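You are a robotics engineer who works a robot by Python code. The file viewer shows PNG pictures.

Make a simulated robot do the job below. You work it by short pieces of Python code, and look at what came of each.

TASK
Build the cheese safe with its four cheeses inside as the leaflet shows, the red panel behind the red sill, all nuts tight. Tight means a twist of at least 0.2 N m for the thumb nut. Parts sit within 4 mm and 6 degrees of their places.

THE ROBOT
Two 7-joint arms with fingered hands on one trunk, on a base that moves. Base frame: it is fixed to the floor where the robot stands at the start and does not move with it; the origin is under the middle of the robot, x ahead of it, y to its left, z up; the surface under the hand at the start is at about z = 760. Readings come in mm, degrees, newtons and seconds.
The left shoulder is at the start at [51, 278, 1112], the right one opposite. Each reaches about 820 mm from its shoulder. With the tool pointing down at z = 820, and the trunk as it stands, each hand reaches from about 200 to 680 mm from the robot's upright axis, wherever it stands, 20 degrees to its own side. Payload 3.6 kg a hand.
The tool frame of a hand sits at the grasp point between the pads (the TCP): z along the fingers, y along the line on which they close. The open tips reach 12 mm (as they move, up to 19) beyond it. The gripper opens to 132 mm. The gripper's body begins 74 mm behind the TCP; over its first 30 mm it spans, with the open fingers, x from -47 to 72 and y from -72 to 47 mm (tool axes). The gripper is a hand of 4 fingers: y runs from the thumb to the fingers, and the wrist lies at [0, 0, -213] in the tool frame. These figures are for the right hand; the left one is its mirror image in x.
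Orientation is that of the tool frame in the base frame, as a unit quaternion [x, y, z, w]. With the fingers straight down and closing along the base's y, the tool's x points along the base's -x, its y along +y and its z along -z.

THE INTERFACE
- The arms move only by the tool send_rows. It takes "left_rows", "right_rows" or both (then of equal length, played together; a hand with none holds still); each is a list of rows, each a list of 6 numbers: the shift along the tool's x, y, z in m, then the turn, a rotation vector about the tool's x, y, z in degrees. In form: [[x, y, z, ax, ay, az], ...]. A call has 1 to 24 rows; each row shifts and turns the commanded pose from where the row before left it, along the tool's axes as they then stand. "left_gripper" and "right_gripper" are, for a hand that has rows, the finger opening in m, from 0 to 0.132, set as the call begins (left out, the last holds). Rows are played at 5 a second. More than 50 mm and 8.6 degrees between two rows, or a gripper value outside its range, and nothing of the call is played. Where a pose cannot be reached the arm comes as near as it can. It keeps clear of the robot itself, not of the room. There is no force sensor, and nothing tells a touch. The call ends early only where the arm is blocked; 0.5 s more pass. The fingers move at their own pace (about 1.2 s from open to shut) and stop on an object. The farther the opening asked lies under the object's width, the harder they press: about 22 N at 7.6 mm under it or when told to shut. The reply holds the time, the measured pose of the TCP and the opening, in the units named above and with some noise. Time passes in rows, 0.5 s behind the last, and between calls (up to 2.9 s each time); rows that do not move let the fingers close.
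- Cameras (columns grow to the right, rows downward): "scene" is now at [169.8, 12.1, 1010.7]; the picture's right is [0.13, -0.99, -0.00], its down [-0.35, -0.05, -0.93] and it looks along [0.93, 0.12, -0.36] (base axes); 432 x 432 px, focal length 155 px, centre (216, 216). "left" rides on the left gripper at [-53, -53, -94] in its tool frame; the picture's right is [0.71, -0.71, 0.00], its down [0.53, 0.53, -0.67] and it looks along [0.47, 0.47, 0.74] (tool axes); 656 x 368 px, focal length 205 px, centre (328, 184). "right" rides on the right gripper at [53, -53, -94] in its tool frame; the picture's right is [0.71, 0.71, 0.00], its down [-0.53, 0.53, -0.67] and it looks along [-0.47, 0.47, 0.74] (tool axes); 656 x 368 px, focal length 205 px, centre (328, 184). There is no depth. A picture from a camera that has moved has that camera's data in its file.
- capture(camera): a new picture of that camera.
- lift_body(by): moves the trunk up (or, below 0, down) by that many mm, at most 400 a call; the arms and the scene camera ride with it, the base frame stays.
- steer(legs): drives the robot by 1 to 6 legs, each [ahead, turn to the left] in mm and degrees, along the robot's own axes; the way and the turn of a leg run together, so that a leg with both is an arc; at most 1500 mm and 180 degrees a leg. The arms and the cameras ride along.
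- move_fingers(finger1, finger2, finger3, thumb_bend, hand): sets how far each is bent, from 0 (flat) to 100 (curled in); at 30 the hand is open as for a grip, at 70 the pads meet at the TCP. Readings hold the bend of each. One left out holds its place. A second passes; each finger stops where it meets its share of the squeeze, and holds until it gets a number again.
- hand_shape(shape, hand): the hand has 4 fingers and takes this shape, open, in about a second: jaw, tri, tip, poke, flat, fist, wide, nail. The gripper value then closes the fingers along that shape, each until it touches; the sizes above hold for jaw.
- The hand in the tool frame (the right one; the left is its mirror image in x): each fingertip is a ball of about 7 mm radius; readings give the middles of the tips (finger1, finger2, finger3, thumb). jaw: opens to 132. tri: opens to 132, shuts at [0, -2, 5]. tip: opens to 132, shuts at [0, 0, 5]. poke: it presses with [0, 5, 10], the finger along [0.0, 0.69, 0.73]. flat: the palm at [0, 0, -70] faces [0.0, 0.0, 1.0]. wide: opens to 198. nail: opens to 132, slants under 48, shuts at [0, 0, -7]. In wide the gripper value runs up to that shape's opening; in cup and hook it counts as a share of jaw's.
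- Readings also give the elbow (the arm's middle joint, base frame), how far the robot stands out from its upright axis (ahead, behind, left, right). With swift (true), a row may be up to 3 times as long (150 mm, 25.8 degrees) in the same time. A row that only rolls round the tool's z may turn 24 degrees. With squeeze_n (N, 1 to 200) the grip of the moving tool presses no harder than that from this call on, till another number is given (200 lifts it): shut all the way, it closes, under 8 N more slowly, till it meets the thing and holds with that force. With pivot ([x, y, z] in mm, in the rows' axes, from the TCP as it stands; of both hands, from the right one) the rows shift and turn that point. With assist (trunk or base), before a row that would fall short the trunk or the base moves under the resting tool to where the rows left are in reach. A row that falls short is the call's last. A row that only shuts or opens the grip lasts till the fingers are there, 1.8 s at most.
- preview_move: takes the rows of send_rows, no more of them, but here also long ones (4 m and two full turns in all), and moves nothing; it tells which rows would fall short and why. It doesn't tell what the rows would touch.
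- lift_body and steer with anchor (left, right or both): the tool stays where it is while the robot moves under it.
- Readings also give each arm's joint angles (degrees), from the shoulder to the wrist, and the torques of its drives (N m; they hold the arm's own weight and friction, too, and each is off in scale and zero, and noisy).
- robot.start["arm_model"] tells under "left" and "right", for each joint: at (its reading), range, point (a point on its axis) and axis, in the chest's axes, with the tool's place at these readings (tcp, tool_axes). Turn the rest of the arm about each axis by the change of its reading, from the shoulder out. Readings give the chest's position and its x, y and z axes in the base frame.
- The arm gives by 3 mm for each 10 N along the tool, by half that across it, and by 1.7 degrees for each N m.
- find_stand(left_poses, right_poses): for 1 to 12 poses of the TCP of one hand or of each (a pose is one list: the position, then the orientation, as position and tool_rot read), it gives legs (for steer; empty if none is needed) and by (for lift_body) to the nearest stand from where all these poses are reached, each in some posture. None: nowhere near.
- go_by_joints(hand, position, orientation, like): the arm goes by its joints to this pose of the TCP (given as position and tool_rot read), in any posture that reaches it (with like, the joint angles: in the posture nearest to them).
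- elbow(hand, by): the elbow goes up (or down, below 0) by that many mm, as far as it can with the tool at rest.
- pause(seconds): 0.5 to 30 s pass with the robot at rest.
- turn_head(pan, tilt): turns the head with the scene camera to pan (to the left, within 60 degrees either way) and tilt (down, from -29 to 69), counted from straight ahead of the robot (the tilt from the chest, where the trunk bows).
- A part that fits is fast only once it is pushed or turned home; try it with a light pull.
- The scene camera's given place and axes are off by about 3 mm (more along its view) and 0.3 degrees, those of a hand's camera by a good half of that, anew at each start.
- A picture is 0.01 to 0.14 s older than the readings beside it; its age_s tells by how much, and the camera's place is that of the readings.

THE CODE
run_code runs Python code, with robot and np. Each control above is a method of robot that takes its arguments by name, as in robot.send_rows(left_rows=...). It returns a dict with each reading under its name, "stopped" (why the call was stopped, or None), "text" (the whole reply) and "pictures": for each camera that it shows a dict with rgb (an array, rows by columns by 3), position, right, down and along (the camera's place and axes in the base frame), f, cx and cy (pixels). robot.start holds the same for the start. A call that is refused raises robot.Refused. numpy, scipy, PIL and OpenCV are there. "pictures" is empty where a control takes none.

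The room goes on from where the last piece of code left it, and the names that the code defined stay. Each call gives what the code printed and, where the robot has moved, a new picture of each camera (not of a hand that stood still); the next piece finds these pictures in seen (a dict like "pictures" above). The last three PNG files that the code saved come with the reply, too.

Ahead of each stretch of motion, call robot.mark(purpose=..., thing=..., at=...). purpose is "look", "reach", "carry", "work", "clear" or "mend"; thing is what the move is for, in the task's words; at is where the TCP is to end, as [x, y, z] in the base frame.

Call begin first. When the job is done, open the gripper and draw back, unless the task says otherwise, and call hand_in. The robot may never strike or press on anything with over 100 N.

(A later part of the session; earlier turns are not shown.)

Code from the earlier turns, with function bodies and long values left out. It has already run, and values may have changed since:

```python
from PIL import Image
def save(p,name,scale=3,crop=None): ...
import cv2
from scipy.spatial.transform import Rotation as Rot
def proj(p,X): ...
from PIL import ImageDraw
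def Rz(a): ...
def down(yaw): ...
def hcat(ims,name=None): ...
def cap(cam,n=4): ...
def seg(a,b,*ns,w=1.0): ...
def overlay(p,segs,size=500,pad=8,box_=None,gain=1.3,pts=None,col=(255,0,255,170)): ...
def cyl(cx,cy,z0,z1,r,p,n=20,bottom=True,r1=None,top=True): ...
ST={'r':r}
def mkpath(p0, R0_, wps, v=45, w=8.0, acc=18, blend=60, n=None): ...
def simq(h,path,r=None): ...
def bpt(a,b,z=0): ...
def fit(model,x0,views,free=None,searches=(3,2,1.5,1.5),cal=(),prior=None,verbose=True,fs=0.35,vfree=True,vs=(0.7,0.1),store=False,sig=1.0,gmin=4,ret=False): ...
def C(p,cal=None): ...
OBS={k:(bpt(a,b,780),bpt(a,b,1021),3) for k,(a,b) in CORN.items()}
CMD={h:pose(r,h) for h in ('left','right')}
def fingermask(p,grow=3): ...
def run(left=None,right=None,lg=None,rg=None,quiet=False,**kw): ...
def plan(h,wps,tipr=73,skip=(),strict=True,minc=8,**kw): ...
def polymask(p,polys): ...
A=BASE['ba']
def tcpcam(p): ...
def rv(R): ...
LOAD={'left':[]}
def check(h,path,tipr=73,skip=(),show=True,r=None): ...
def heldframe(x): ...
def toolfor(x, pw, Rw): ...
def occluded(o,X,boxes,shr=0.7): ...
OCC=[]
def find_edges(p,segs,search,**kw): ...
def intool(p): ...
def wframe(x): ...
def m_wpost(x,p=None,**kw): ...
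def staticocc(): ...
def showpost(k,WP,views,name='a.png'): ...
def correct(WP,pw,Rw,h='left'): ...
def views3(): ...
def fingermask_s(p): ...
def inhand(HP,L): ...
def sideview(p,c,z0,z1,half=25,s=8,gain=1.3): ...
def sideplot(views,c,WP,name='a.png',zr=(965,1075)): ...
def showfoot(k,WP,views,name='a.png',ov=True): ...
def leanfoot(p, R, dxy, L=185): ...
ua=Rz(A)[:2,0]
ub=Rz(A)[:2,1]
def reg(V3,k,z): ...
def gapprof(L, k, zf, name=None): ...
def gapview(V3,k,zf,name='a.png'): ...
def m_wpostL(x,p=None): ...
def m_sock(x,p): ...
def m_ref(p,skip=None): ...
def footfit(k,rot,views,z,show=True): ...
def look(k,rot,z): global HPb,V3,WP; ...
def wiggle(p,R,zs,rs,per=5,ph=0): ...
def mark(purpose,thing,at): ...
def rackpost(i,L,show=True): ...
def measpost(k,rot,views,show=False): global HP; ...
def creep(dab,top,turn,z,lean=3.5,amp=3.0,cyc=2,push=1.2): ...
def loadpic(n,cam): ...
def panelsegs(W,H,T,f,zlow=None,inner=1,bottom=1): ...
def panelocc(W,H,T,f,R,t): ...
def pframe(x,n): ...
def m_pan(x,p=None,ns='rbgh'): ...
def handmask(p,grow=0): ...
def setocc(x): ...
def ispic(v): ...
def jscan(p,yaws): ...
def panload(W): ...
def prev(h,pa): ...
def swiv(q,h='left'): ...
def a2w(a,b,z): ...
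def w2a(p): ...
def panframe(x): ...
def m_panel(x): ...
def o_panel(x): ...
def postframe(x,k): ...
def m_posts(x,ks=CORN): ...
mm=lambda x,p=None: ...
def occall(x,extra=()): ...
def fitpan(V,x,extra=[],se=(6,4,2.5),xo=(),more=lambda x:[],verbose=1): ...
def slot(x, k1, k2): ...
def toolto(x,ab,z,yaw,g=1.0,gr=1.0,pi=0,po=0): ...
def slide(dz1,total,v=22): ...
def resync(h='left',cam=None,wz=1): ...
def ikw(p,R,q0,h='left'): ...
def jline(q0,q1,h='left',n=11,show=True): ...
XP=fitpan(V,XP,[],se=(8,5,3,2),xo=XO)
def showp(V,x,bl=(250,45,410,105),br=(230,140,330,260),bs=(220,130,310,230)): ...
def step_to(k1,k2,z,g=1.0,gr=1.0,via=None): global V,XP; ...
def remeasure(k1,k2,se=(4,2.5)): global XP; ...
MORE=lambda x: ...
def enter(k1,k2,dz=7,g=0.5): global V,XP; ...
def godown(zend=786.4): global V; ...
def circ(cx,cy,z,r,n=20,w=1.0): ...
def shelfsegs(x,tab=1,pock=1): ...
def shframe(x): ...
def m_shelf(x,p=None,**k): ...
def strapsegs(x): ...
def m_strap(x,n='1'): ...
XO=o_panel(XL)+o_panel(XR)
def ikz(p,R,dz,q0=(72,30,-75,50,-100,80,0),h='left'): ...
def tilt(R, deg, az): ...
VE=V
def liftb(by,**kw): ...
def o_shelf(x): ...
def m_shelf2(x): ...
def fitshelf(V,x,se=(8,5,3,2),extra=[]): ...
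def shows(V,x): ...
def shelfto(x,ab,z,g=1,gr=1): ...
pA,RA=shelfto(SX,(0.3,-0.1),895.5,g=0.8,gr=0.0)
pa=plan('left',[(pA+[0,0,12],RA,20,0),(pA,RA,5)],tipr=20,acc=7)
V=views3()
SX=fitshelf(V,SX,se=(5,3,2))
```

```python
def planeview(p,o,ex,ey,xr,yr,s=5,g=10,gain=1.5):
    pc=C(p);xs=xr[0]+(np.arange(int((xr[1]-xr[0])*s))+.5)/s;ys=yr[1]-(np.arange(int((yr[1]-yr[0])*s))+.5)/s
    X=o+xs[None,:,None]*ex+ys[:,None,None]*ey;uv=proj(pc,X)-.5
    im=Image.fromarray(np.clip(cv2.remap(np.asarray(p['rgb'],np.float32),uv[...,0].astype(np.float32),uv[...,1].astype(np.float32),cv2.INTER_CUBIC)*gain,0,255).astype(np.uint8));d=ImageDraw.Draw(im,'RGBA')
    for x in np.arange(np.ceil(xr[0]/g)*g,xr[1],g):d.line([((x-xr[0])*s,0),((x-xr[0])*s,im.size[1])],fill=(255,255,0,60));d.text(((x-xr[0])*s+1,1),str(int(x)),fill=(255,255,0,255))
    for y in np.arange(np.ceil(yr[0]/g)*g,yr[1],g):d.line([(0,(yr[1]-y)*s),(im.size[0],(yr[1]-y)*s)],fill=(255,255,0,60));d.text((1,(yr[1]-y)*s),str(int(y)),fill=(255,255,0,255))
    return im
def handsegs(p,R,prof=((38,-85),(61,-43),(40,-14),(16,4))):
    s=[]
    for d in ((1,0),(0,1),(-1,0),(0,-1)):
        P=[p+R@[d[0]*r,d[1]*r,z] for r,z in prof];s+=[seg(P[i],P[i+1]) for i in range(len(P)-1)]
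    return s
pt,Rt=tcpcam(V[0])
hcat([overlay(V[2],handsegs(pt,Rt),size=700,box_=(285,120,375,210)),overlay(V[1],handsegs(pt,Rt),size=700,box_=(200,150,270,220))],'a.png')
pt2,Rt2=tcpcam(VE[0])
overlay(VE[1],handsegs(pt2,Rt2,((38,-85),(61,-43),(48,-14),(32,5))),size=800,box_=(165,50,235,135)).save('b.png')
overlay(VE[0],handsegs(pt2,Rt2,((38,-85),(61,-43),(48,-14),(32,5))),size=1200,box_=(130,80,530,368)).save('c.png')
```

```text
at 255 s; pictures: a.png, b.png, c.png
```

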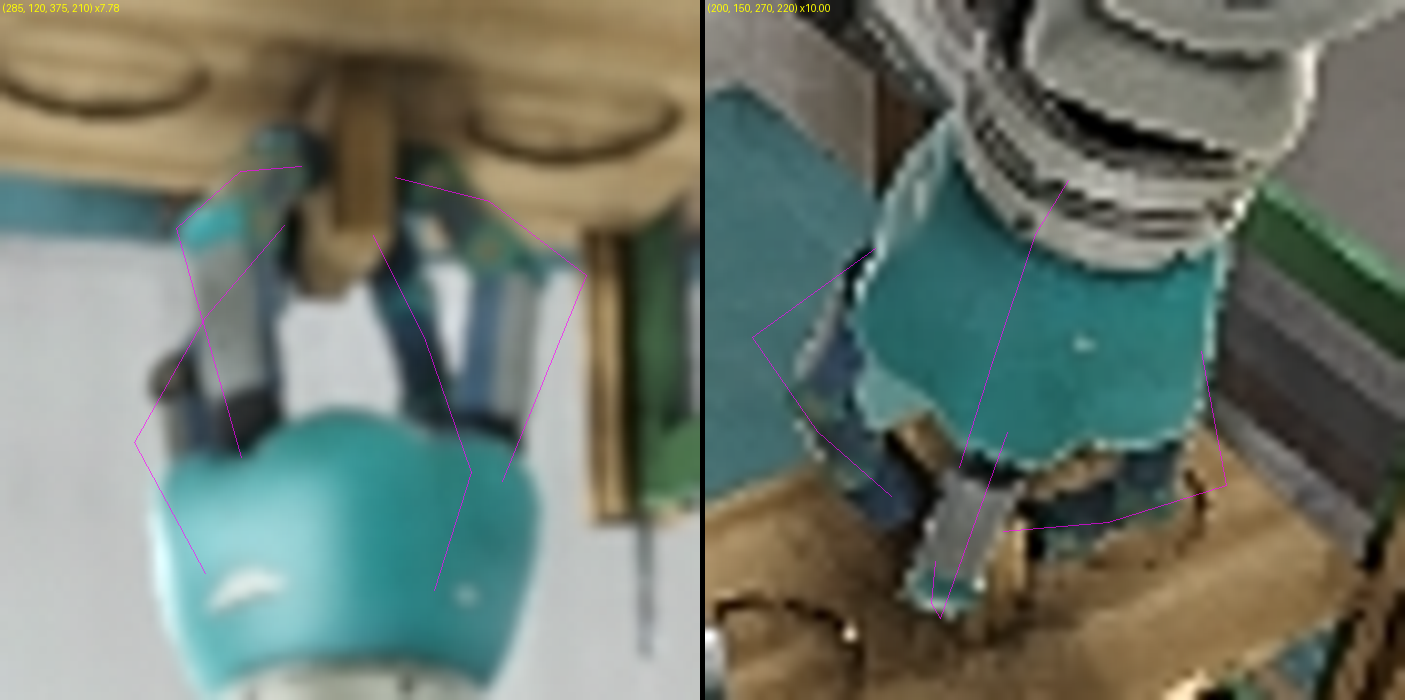

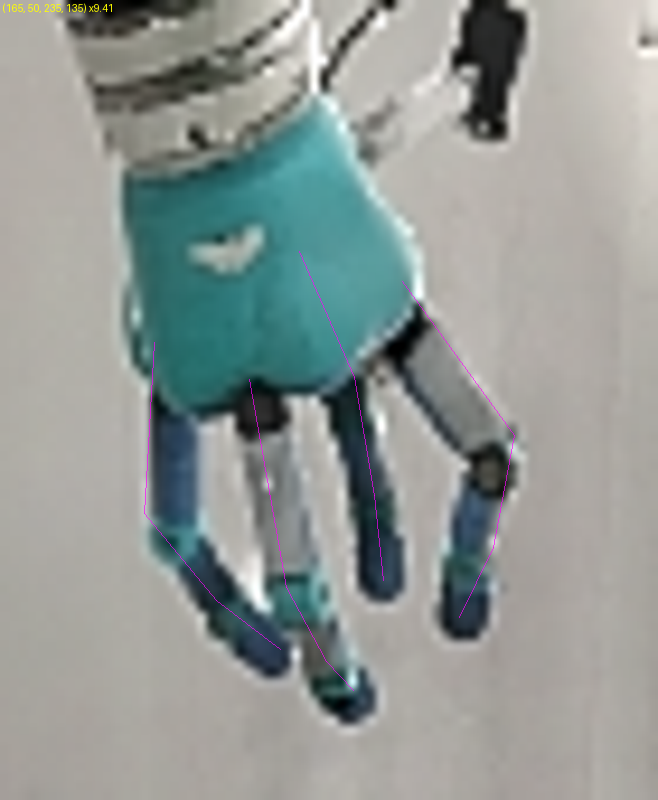

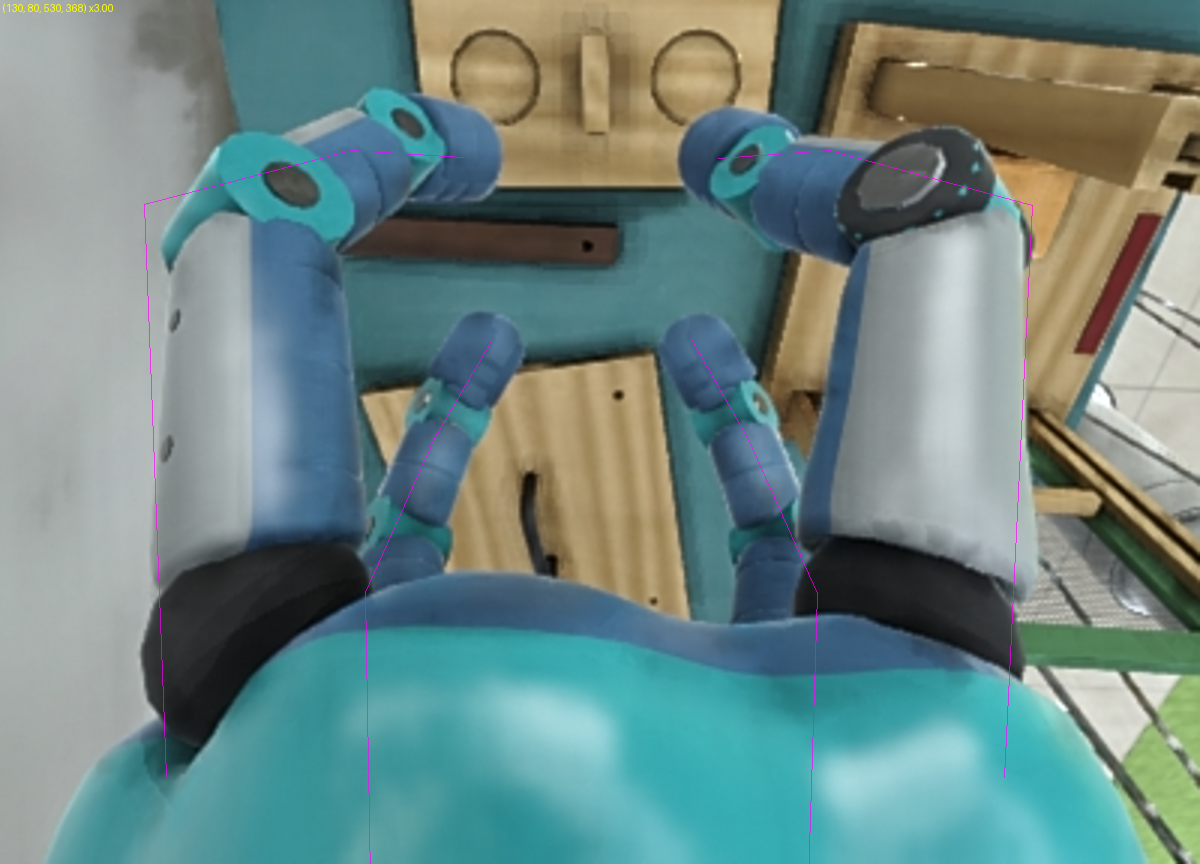

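```python
p0,R0_=CMD['left']
run([(p0-[0,0,1.6],R0_)],quiet=True)
mark('clear','shelf',np.r_[p0[:2],1020])
run([CMD['left']],lg=62)
V=views3();SX=fitshelf(V,SX,se=(4,2.5));shows(V,SX)
print(ST['r']['left_fingertips'])
```

```text
t=257.0 left pos [ 599.5 -332.2  923.2] yaw 63.39 err [-1.5 -0.1  0. ] [0.08, -0.11, -0.25] gap 61.4 stopped None
   q [61.9, 26.0, -84.2, 87.8, -123.6, 85.9, 91.3] elbow [640.1, -101.4, 1228.0] chest [182.8, -175.1, 1346.6] tq [13.33, 2.18, 6.3, 2.5, -0.32, 0.22, 0.02]
sx=599.97(0.06), sy=-331.18(0.08), sa=108.81(0.05), sz=897.34(0.11), stx=-0.02(0.06), sty=-0.56(0.11)
  res [(1548, 0.36), (880, 0.23), (1747, 0.31)]
in safe frame [  0.3  -0.2 897.3] yaw 0.0 tilt about a,b [-0.2 -0.5]
[[-36.9, 0.0, 5.1], [0.7, 37.1, 4.9], [36.5, -0.3, 5.1], [0.3, -37.9, 5.2]]
at 257 s; pictures: scene, left, a.png, c.png
```

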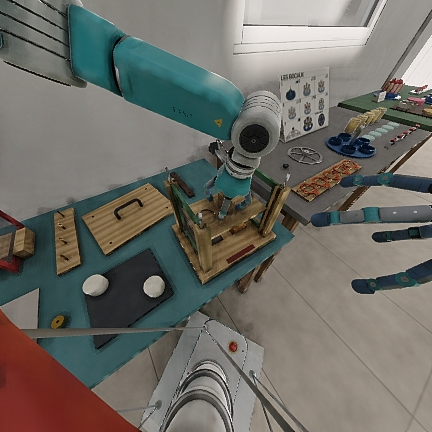

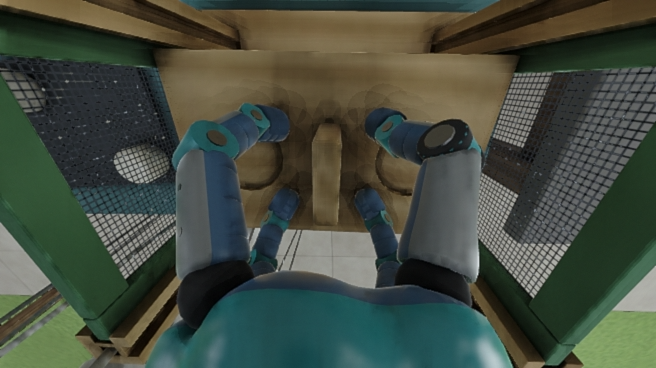

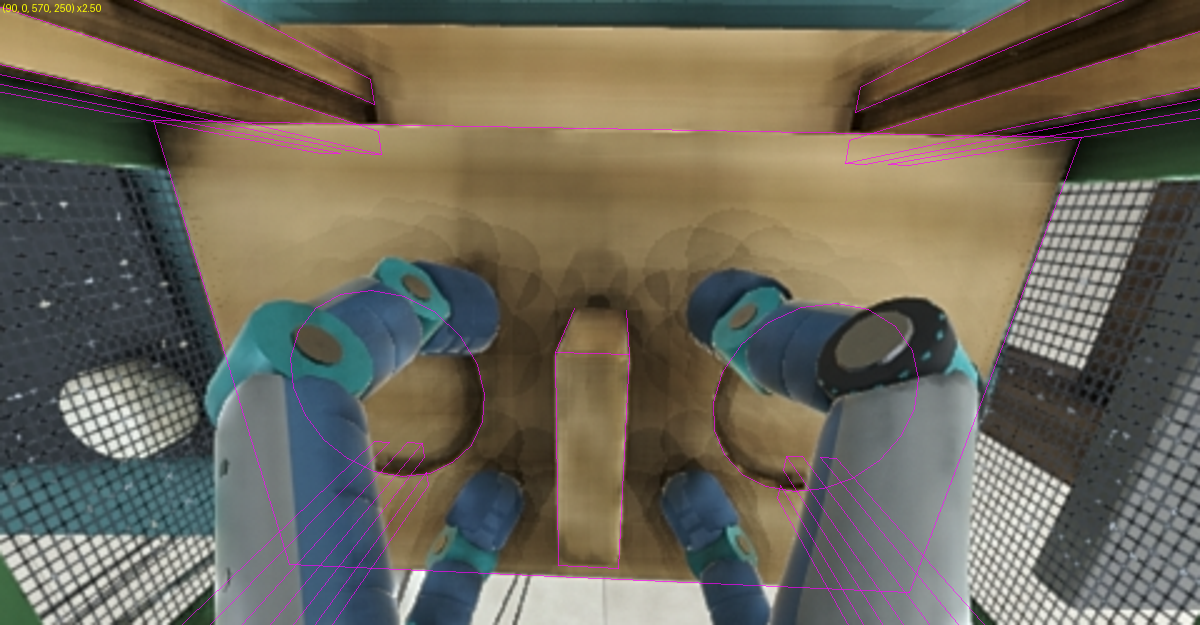

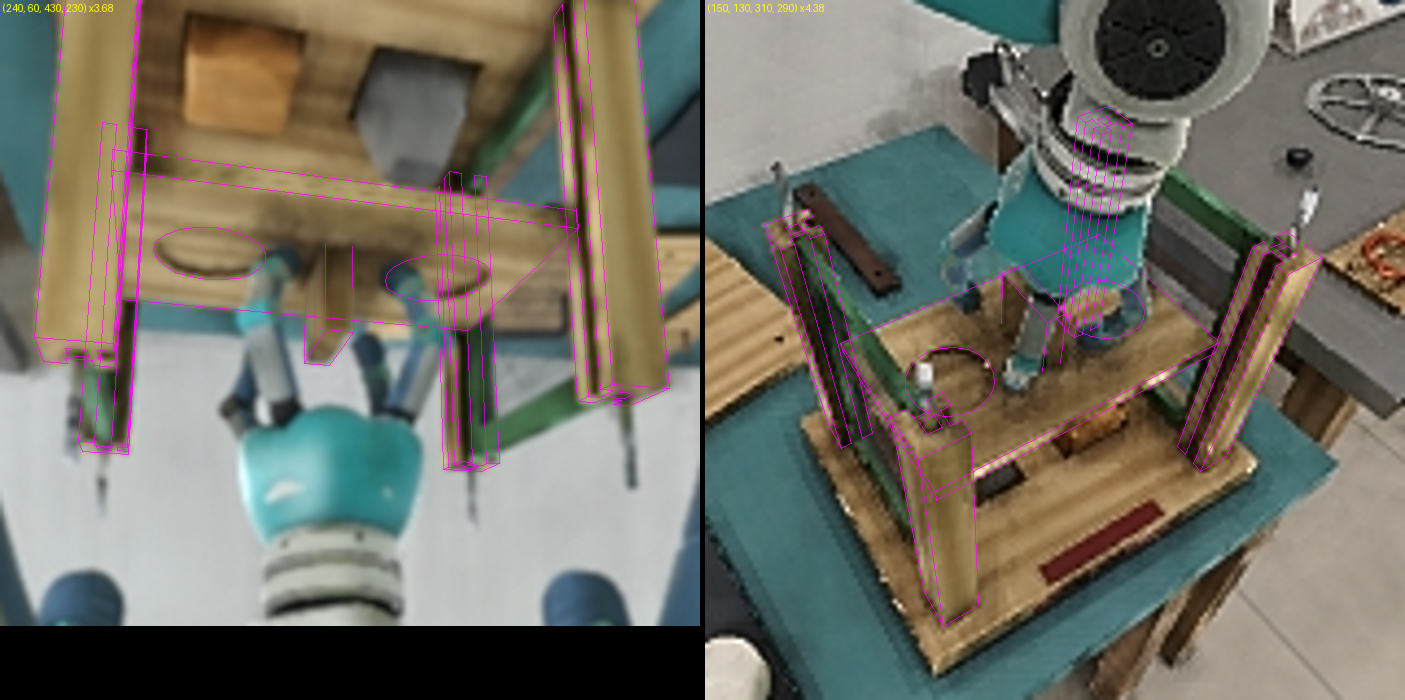

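```python
def handpts(h,p,R,pts,tipr=73):
    sx=-1 if h=='left' else 1;L=[];kn=36+0.5*tipr
    for dx,dy in ((1,0),(0,1),(-1,0),(0,-1)):
        for rr,z in ((36,-85),(36+(kn-36)*.3,-64),(36+(kn-36)*.65,-50),(kn,-36),((kn+tipr)/2+2,-15)):L.append((dx*rr,dy*rr,z,10,'finger'))
        L.append((dx*tipr,dy*tipr,5,8,'tip'))
    for z in (-100,-125,-155):L.append((0,0,z,46,'palm'))
    for z in (-185,-213):L.append((0,0,z,50,'wrist'))
    L+=[(sx*55,-55,-100,22,'camera'),(sx*50,-50,-125,18,'camera')]
    P=[p+R@np.array(l[:3]) for l in L];rad=[l[3] for l in L];nm=[l[4] for l in L]
    if pts is not None:
        for f in np.linspace(0.1,1,8):P.append(pts[5]+(pts[3]-pts[5])*f);rad.append(48+12*f);nm.append('forearm')
        for f in np.linspace(0.2,1,5):P.append(pts[3]+(pts[1]-pts[3])*f);rad.append(62);nm.append('upper')
    return np.array(P),np.array(rad),nm
for nm_,b in (('g1',110),('g2',-110)):
    OBS[nm_]=(bpt(-70,b,976),bpt(70,b,976),4);OBS[nm_+'r']=(bpt(-70,b,965),bpt(70,b,965),4)
    for z in (950,935,920):OBS[nm_+'m%d'%z]=(bpt(-70,b,z),bpt(70,b,z),1)
OBS['tab']=(bpt(-18,0,934),bpt(18,0,934),8);OBS['tab2']=(bpt(-18,0,915),bpt(18,0,915),7)
RC1=tilt(down(A+45),12,A-90);RC2=tilt(down(A+45),12,A+90)
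C1=np.array([468.2,-109.4,769.5+18]);C2=np.array([506.2,42.9,769.5+18])
p0,R0_=CMD['left'];G=C1-RC1[:,2]*5+[0,0,38]
wps=[(np.r_[p0[:2]-ua[:2]*8,1022],down(A+45),22,30),(bpt(0,120,1022),RC1,None,40),(bpt(10,205,975),None,None,50),(np.r_[G[:2]+[14,6],880],None,None,40),(G,None,25)]
pa=plan('left',wps,tipr=38,strict=False)
o=simq('left',pa)
for k in range(0,len(pa),2):print(np.round(pa[k][0]),np.round(o[k][0]),np.round(o[k][2][3]),round(np.linalg.norm(o[k][2][5]-o[k][2][1])))
for Rc,b in ((RC1,-60),(RC2,60)):
    pp=bpt(0,b,897.3-3+18)-Rc[:,2]*5;check('left',[(pp+[0,0,d],Rc) for d in (100,80,60,40,20,10,0)],37)
```

```text
left 16 rows; ik err 6.3 end q [   3.5   51.1  -65.9  123.2 -163.5   67.1   83.1] elbow [ 533.8  195.6 1132.5] near {'tab': (11, 'tip', 0), 'tab2': (12, 'tip', 0), 'FL': (32, 'finger', 6), 'BL': (32, 'finger', 8), 'g1': (21, 'tip', 8), 'g1r': (30, 'tip', 8), 'postBL': (38, 'tip', 8)}
  preview: left hand would fall short: row 15 (row 15: joint 5 at its end (1 is at the shoulder); short by 20.0 mm and 0.0 degrees; another posture of the arm reaches the last pose; with assist the robot looks for a place from which the rows are in reach)
[ 600. -332.  931.] [  62.   27.  -83.   89. -122.   85.   91.] [ 643.  -96. 1228.] 470
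[ 597. -333.  972.] [  63.   32.  -78.   95. -116.   86.   88.] [ 659.  -78. 1247.] 450
[ 592. -329. 1013.] [  64.   38.  -73.  100. -109.   85.   86.] [ 672.  -54. 1262.] 429
[ 572. -259. 1022.] [  57.   52.  -72.  124. -118.   80.   95.] [ 683.   30. 1266.] 336
[ 553. -179. 1001.] [  46.   64.  -75.  138. -131.   74.   98.] [ 670.  114. 1267.] 269
[ 523. -124.  945.] [  34.   67.  -81.  140. -148.   69.  100.] [ 643.  158. 1242.] 261
[ 485. -105.  882.] [  25.   61.  -86.  133. -162.   67.  103.] [ 615.  165. 1195.] 291
[ 470. -107.  838.] [   3.   52.  -65.  125. -164.   68.   83.] [ 534.  199. 1135.] 330
left 7 rows; ik err 0.2 end q [  57.    29.6  -76.8   83.1 -122.7   65.1   80. ] elbow [ 644.4  -71.5 1212. ] near {'g2': (7, 'finger', 3), 'BR': (33, 'finger', 2), 'FR': (33, 'finger', 2), 'g2r': (7, 'finger', 6), 'postBR': (18, 'finger', 6), 'postFR': (18, 'finger', 6), 'g2m950': (10, 'finger', 5), 'tab': (9, 'finger', 6), 'g2m935': (10, 'finger', 6), 'g2m920': (16, 'tip', 6), 'tab2': (12, 'finger', 6)}
left 7 rows; ik err 0.2 end q [  56.2   34.1  -79.    90.9 -109.2   83.9   80.3] elbow [ 653.9  -48.6 1216.3] near {'g1': (7, 'finger', 3), 'FL': (34, 'finger', 6), 'BL': (33, 'finger', 2), 'g1r': (7, 'finger', 6), 'postFL': (18, 'finger', 6), 'postBL': (18, 'finger', 6), 'g1m950': (10, 'finger', 5), 'tab': (9, 'finger', 6), 'g1m935': (10, 'finger', 6), 'g1m920': (16, 'tip', 6), 'tab2': (12, 'finger', 6)}
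at 257 s; pictures: scene
```

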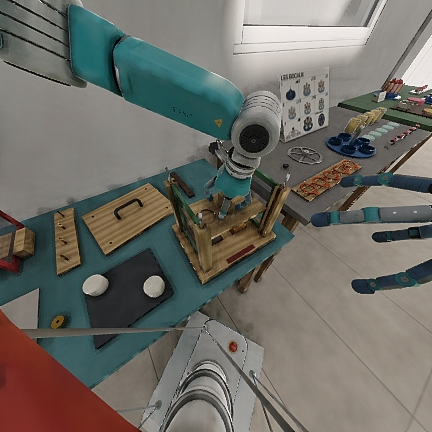

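```python
p0,R0_=CMD['left']
for rot in (30,60,90,120,180,-90,-120):
  for yw in (A+45,A-45,A-135):
    Rp=Rz(rot)@tilt(down(yw),12,A-90);G=C1-Rp[:,2]*5
    dy=((yw+rot)-(A+45))
    wps=[(np.r_[p0[:2]-ua[:2]*8,1022],down(A+45),22,30),(bpt(0,120,1022),None,None,40),(bpt(10,205,975),(Rz(-dy*.4)@Rp,dy*.6),None,50),(np.r_[G[:2]+[14,6],880],(Rp,dy*.4),None,40),(G,None,25)]
    if abs(dy)>61:continue
    pa=mkpath(p0,R0_,wps);o=simq('left',pa);print(rot,round(yw),round(dy),np.round(o[-1][0]),round(max(e for _,e,_ in o),1),prev('left',pa)['text'][:22])
```

```text
30 64 30 [  54.   34. -128.  114. -164.   62.  172.] 13.6 left hand would fall s
30 -26 -60 [  66.   23. -144.  113. -164.   57.  102.] 20.8 left hand would fall s
60 64 60 [  31.   42. -100.  114. -164.   74.  172.] 8.8 left hand would fall s
60 -26 -30 [  46.   37. -120.  114. -164.   70.  102.] 0.2 every row is in reach

90 -26 0 [  31.   40.  -99.  112. -160.   79.  110.] 0.2 every row is in reach

120 -26 30 [  29.   39.  -92.  109. -153.   82.  133.] 0.2 every row is in reach

120 -116 -60 [  40.   37. -105.  109. -148.   76.   53.] 0.2 every row is in reach

180 -116 0 [  33.   41.  -92.  106. -136.   73.   95.] 0.2 every row is in reach
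at 257 s; pictures: scene
```

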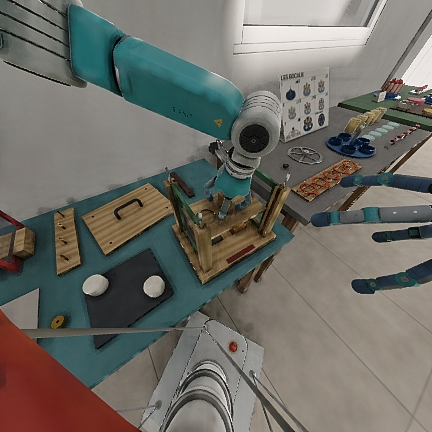

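```python
ROT=125;RP1=tilt(down(A-135),12,A-90);RK1=Rz(ROT)@RP1
G=C1-RK1[:,2]*5+[0,0,40];dy=(A-135+ROT)-(A+45)
wps=[(np.r_[p0[:2]-ua[:2]*8,1025],down(A+45),22,30),(bpt(0,125,1025),None,None,40),(bpt(5,205,975),(Rz(-dy*.5)@RK1,dy*.5),None,50),(np.r_[G[:2]+[14,6],880],(RK1,dy*.5),None,40),(G,None,25)]
pa=plan('left',wps,tipr=40,minc=7)
mark('reach','round cheese',G)
r=run(pa,lg=66)
LC1=cap('left');LC1['mask']=fingermask(LC1,4)
def m_cheese(x,p): 
    pc=C(p);return cyl(x['cx'],x['cy'],x['cz']-27,x['cz']-3,x['cr'],pc,n=24,bottom=True,top=True)
OCC[:]=[]
x=dict(cx=C1[0],cy=C1[1],cz=799.5,cr=24)
PC1=cap('scene')
hcat([overlay(LC1,m_cheese(x,LC1),size=800,pad=30),overlay(PC1,m_cheese(x,PC1),size=500,pad=10)],'a.png');print(tcpcam(LC1)[0],G)
```

```text
left 18 rows; ik err 0.2 end q [  42.2   40.3 -103.   117.5 -144.5   80.8   58.7] elbow [ 632.9   31.1 1166.3] near {'tab': (13, 'tip', 0), 'tab2': (14, 'tip', 0), 'FL': (29, 'finger', 8), 'BL': (36, 'finger', 8), 'g1': (16, 'tip', 8), 'g1r': (23, 'tip', 9), 'postFL': (38, 'tip', 8), 'g1m950': (37, 'tip', 9)}
t=261.1 left pos [ 467.5 -110.1  835.8] yaw 9.64 err [-0.1  0.1  3.4] [0.17, 0.11, 0.21] gap 65.3 stopped None
   q [43.3, 40.7, -103.6, 118.6, -143.8, 80.9, 59.5] elbow [634.6, 28.7, 1167.2] chest [181.4, -175.2, 1344.2] tq [7.56, 3.42, 4.33, 4.41, -0.22, 0.11, -0.02]
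[ 468.9 -109.2  834.4] [ 467.6 -110.2  832.4]
at 261 s; pictures: scene, left, a.png
```

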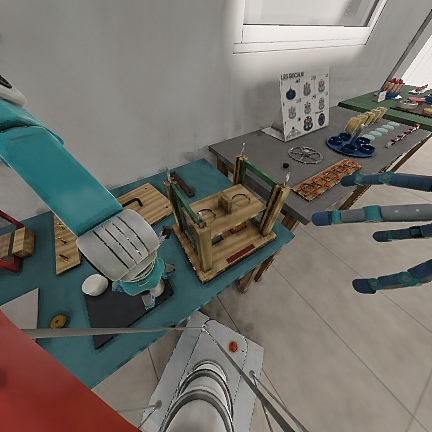

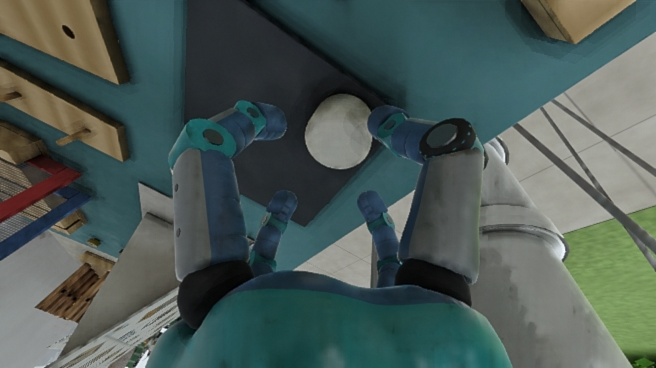

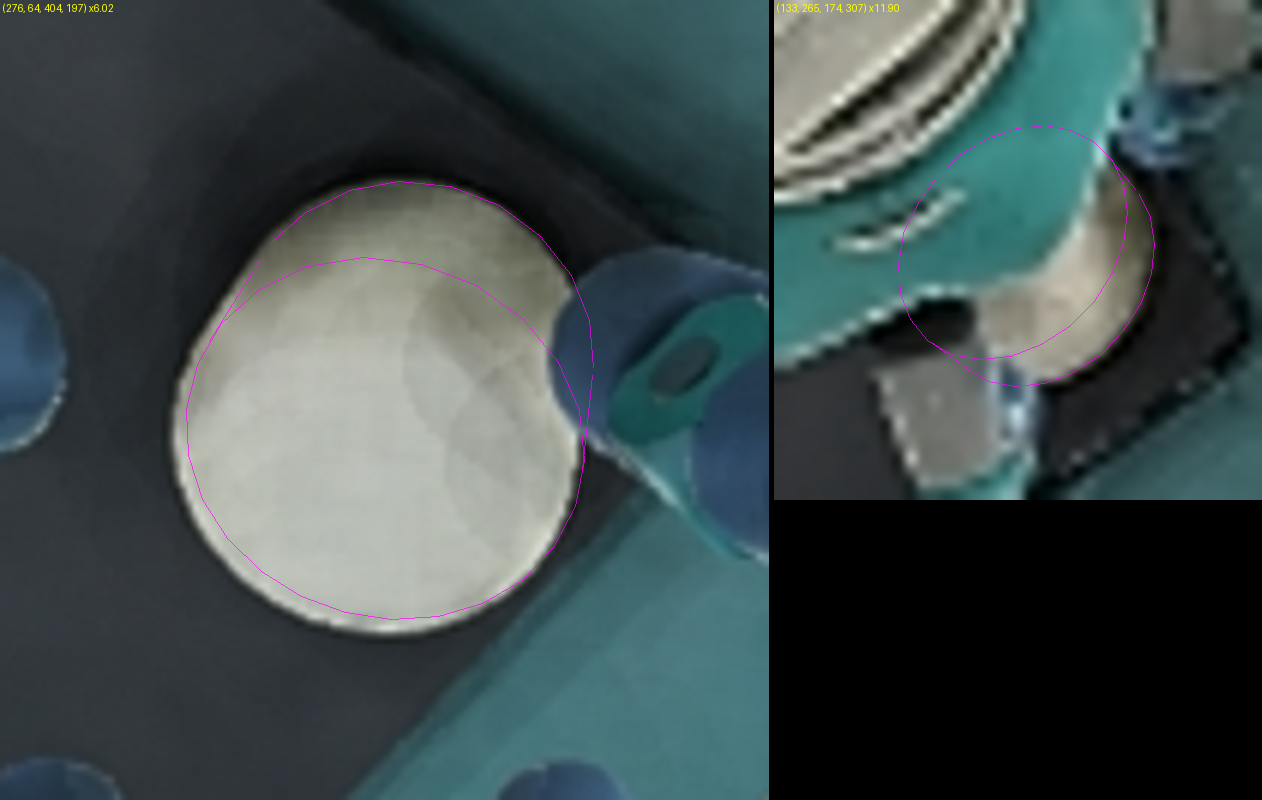

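```python
p0,R0_=CMD['left']
tgt=p0+[-1.0,-0.2,-41]
mark('reach','round cheese',tgt)
run(mkpath(p0,R0_,[(tgt,None,16)],acc=10),quiet=True)
r=run([CMD['left']],lg=30,squeeze_n=10)
print(r['left_fingertips'],r['left_bend'])
LC2=cap('left');LC2['mask']=fingermask(LC2,4)
overlay(LC2,m_cheese(x,LC2),size=800,pad=50).save('a.png');print(tcpcam(LC2)[0])
```

```text
t=263.6 left pos [ 465.7 -109.1  792. ] yaw 9.64 err [-0.9  1.3  0.6] [0.17, 0.11, 0.21] gap 43.2 stopped None
   q [40.0, 37.6, -104.5, 109.7, -146.2, 76.0, 57.4] elbow [620.2, 28.2, 1150.6] chest [181.4, -175.1, 1344.2] tq [7.33, 2.39, 4.19, 4.07, -0.2, 0.22, 0.02]
[[-28.3, 0.0, 5.5], [-0.5, 29.0, 4.5], [26.7, 0.2, 5.3], [0.0, -27.1, 4.9]] [57.0, 57.0, 58.0, 57.0]
[ 468.3 -109.1  790.4]
at 264 s; pictures: scene, left, a.png
```

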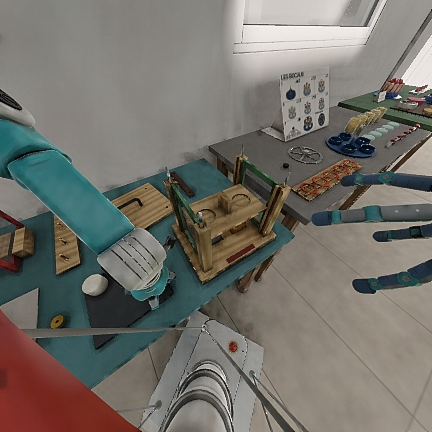

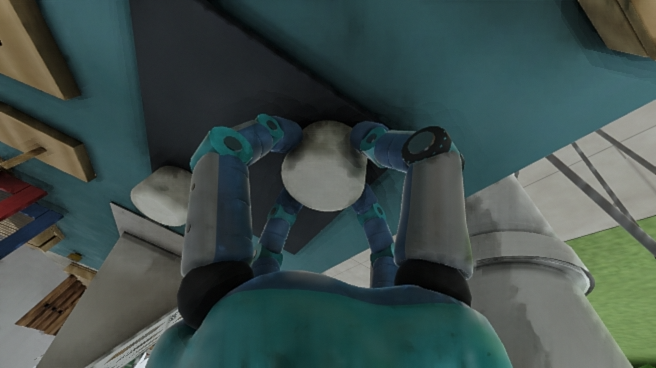

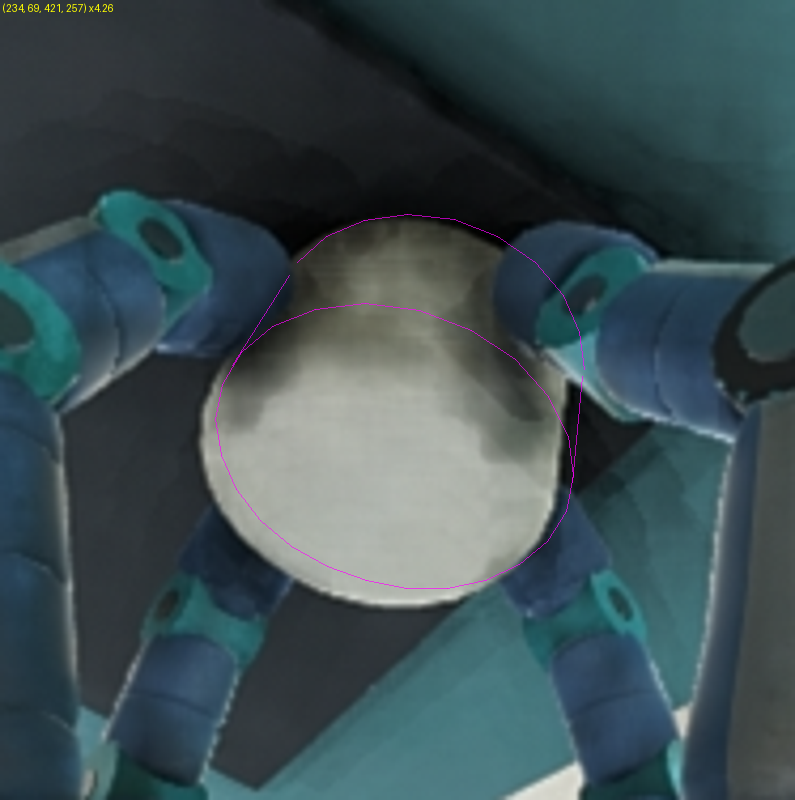

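```python
p0,R0_=CMD['left'];LOAD['left']=[(0,0,7,24)]
TP=bpt(0.3,-60,897.3-3+17)-RP1[:,2]*5+[0,0,15]
wps=[(p0+[0,0,20],None,14,0),(np.r_[p0[:2]+[14,6],880],None,None,40),(bpt(5,205,980),(Rz(-ROT*.25)@RK1,-ROT*.25),None,50),(bpt(0,125,1030),(Rz(-ROT*.45)@RK1,-ROT*.2),None,40),(np.r_[TP[:2]+ub[:2]*14,1030],(RP1,-ROT*.55),None,35),(TP+ub*4+[0,0,40],None,22,15),(TP,None,14)]
pa=plan('left',wps,tipr=29,minc=7,v=40,acc=14)
mark('carry','round cheese',TP-[0,0,15])
r=run(pa)
V=views3()
SX=fitshelf(V,SX,se=(3,2.5))
for p,n in zip(V,'LPR'): save(p,n+'.png',2)
```

```text
Traceback (most recent call last):
  File "code152", line 3, in <module>
    wps=[(p0+[0,0,20],None,14,0),(np.r_[p0[:2]+[14,6],880],None,None,40),(bpt(5,205,980),(Rz(-ROT*.25)@RK1,-ROT*.25),None,50),(bpt(0,125,1030),(Rz(-ROT*.45)@RK1,-ROT*.2),None,40),(np.r_[TP[:2]+ub[:2]*14,1030],(RP1,-ROT*.55),None,35),(TP+ub*4+[0,0,40],None,22,15),(TP,None,14)]
                                                                                                                                                                                                                                          ~~^~~~~
ValueError: operands could not be broadcast together with shapes (3,) (2,)
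at 264 s; pictures: none, as the robot has not moved
```

```python
ua3=np.r_[ua[:2],0];ub3=np.r_[ub[:2],0]
wps=[(p0+[0,0,20],None,14,0),(np.r_[p0[:2]+[14,6],880],None,None,40),(bpt(5,205,980),(Rz(-ROT*.25)@RK1,-ROT*.25),None,50),(bpt(0,125,1030),(Rz(-ROT*.45)@RK1,-ROT*.2),None,40),(np.r_[TP[:2]+ub[:2]*14,1030],(RP1,-ROT*.55),None,35),(TP+ub3*4+[0,0,40],None,22,15),(TP,None,14)]
pa=plan('left',wps,tipr=29,minc=7,v=40,acc=14)
mark('carry','round cheese',TP-[0,0,15])
r=run(pa)
V=views3()
for p,n in zip(V,'LPR'): save(p,n+'.png',2)
```

```text
left 27 rows; ik err 0.3 end q [  76.9   31.  -103.2   85.3 -106.8   47.7  -89.4] elbow [ 660.9 -111.4 1301.1] near {'g1': (16, 'load', 11), 'g1r': (27, 'load', 11), 'FL': (27, 'finger', 10), 'BL': (38, 'finger', 12), 'g2': (10, 'finger', 26), 'g2r': (11, 'finger', 26), 'BR': (37, 'finger', 26), 'g2m950': (14, 'finger', 26), 'tab': (12, 'finger', 26), 'FR': (38, 'finger', 26), 'postBR': (23, 'finger', 26), 'postFR': (23, 'finger', 26), 'g2m935': (19, 'finger', 26), 'tab2': (21, 'finger', 26), 'g2m920': (23, 'tip', 26)}
t=269.9 left pos [ 620.1 -386.7  932.8] yaw -115.24 err [1.2 0.1 1.6] [-0.05, 0.05, 0.3] gap 42.8 stopped None
   q [77.0, 31.2, -102.9, 85.7, -106.9, 47.9, -89.0] elbow [661.8, -111.2, 1306.1] chest [182.1, -174.7, 1346.7] tq [14.18, 3.19, 6.53, 0.63, -0.31, -0.16, 0.02]
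at 270 s; pictures: scene, left, L.png, P.png, R.png
```

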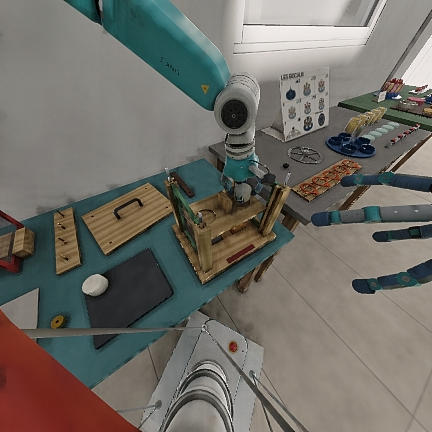

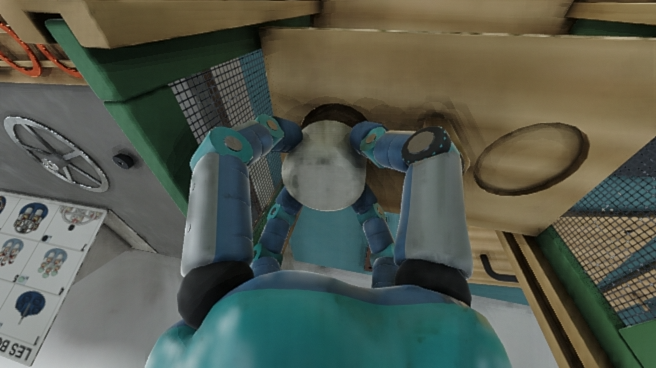

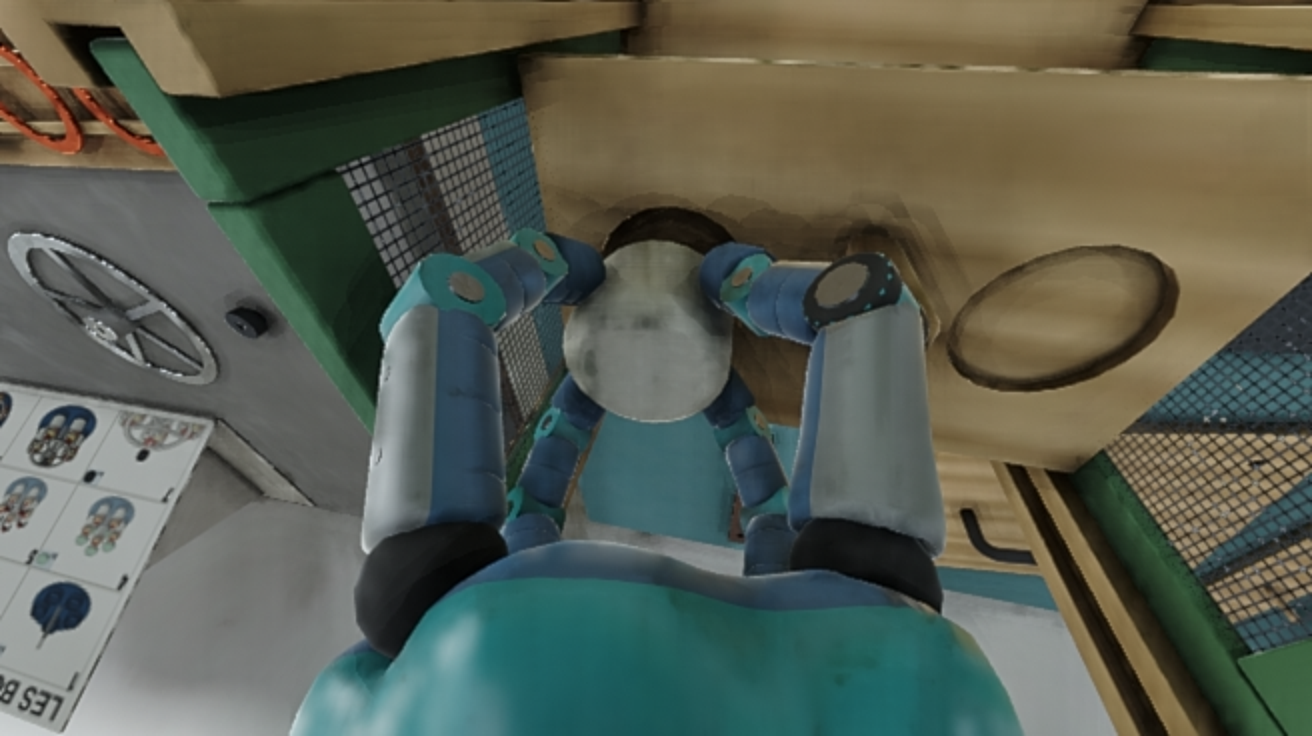

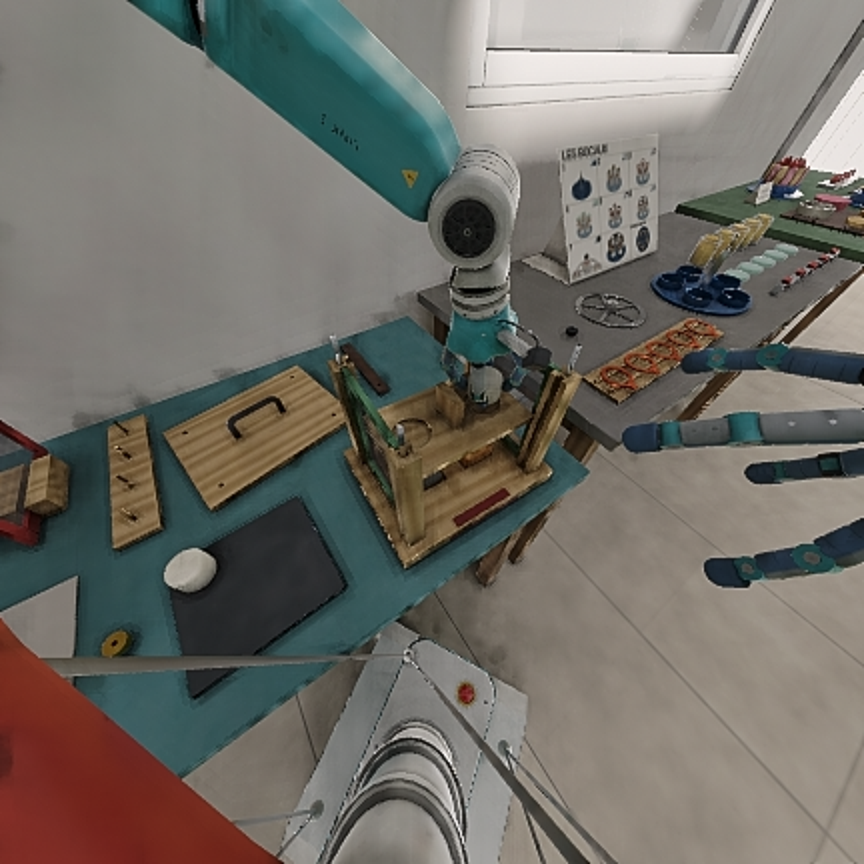

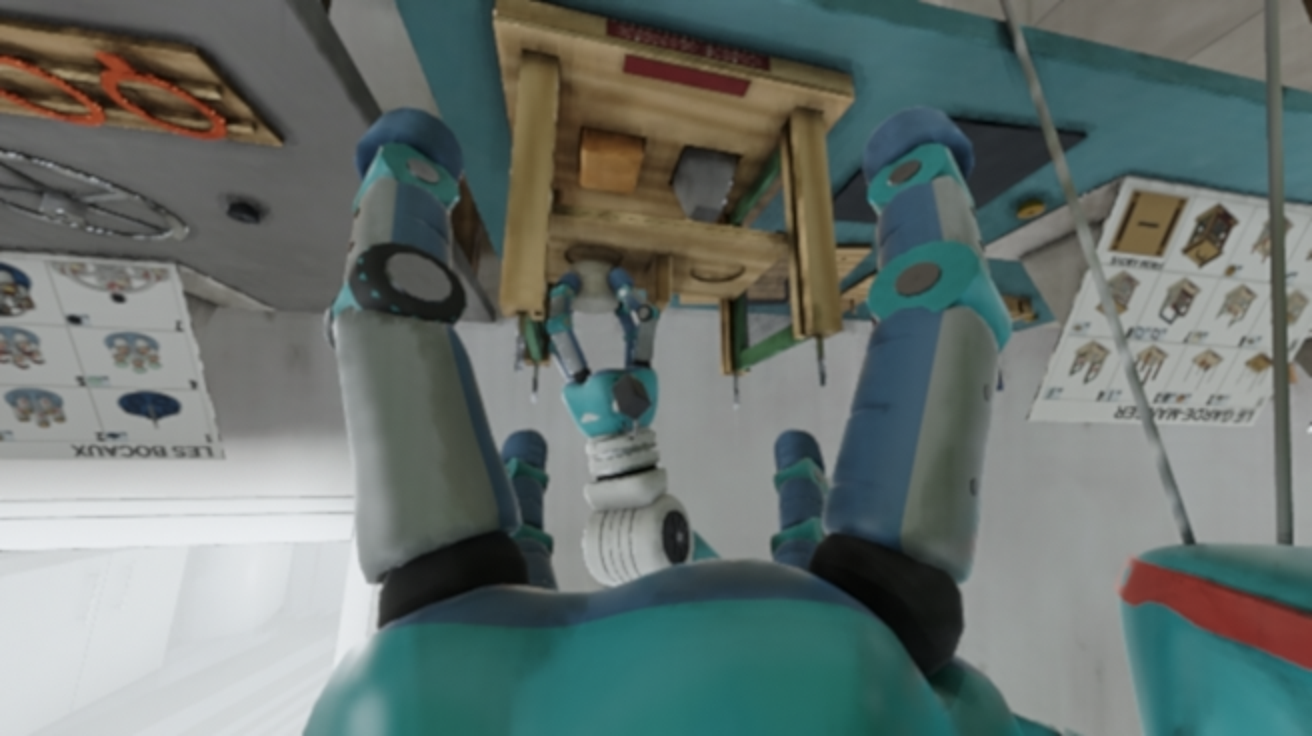

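```python
def cheesepos(V,r):
    L=V[0];L['mask']=fingermask(L,4)|polymask(L,[[(278,118),(372,118),(372,215),(278,215)]]);L['vs']=(2,0.2)
    OCC[:]=[(R_,c,(12.5,12.5,h[2])) if h[2]==100 else (R_,c,h) for R_,c,h in staticocc()]+XO+o_shelf(SX)
    fit(lambda y,p:m_shelf(SX,tab=0)+m_posts(XP),{},[L],free=[],searches=(5,3,2,1.5),store=True,verbose=2)
    pt,Rt=tcpcam(L);tp=np.array(r['left_fingertips']);c=np.array([(tp[0,0]+tp[2,0])/2,(tp[1,1]+tp[3,1])/2,tp[:,2].mean()])
    cw=pt+Rt@c;print('cheese middle in safe frame',np.round(w2a(cw),1),'tcp',np.round(w2a(pt),1));return cw
cw=cheesepos(V,ST['r'])
xc=dict(cx=cw[0],cy=cw[1],cz=cw[2]+15,cr=23.3)
hcat([overlay(V[0],m_shelf(SX)+m_cheese(xc,V[0]),size=900,box_=(230,10,620,270)),overlay(V[2],m_shelf(SX)+m_cheese(xc,V[2]),size=500,box_=(265,105,335,175))],'a.png')
```

```text
  res [(863, 0.57)]
   view 0 left [-0.27, 0.47, -0.76, 0.5, -0.04, 0.8]
cheese middle in safe frame [  1.1 -64.3 927.1] tcp [  1.  -62.1 931.8]
at 270 s; pictures: a.png
```

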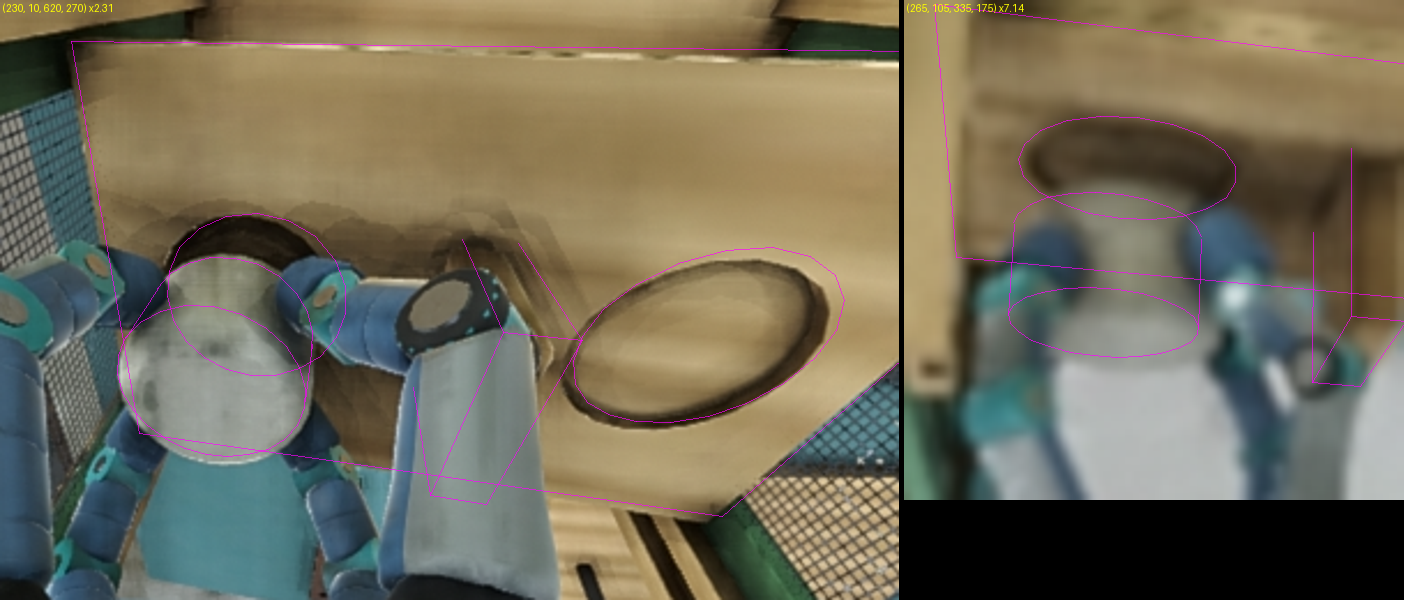

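```python
def cheesepos(V,r,se=(9,6,3,2,1.5)):
    L=V[0];L.pop('d',None);L['mask']=fingermask(L,4)|polymask(L,[[(278,118),(372,118),(372,215),(278,215)]]);L['vs']=(2.5,0.12)
    OCC[:]=[(R_,c,(12.5,12.5,h[2])) if h[2]==100 else (R_,c,h) for R_,c,h in staticocc()]+XO+o_shelf(SX)
    fit(lambda y,p:m_shelf(SX,tab=0),{},[L],free=[],searches=se,store=True,verbose=2)
    pt,Rt=tcpcam(L);tp=np.array(r['left_fingertips']);c=np.array([(tp[0,0]+tp[2,0])/2,(tp[1,1]+tp[3,1])/2,tp[:,2].mean()])
    cw=pt+Rt@c;print('cheese middle in safe frame',np.round(w2a(cw),1),'tcp',np.round(w2a(pt),1));return cw
cw=cheesepos(V,ST['r'])
xc=dict(cx=cw[0],cy=cw[1],cz=cw[2]+15,cr=23.3)
hcat([overlay(V[0],m_shelf(SX)+m_cheese(xc,V[0])+m_posts(XP),size=1000,box_=(0,0,656,368)),overlay(V[2],m_shelf(SX)+m_cheese(xc,V[2]),size=500,box_=(265,105,335,175))],'a.png')
```

```text
res [(432, 0.33)]
   view 0 left [2.3, -0.57, -0.82, 0.0, 0.08, -0.06]
cheese middle in safe frame [  1.1 -61.7 926.5] tcp [  1.  -59.4 931.2]
at 270 s; pictures: a.png
```

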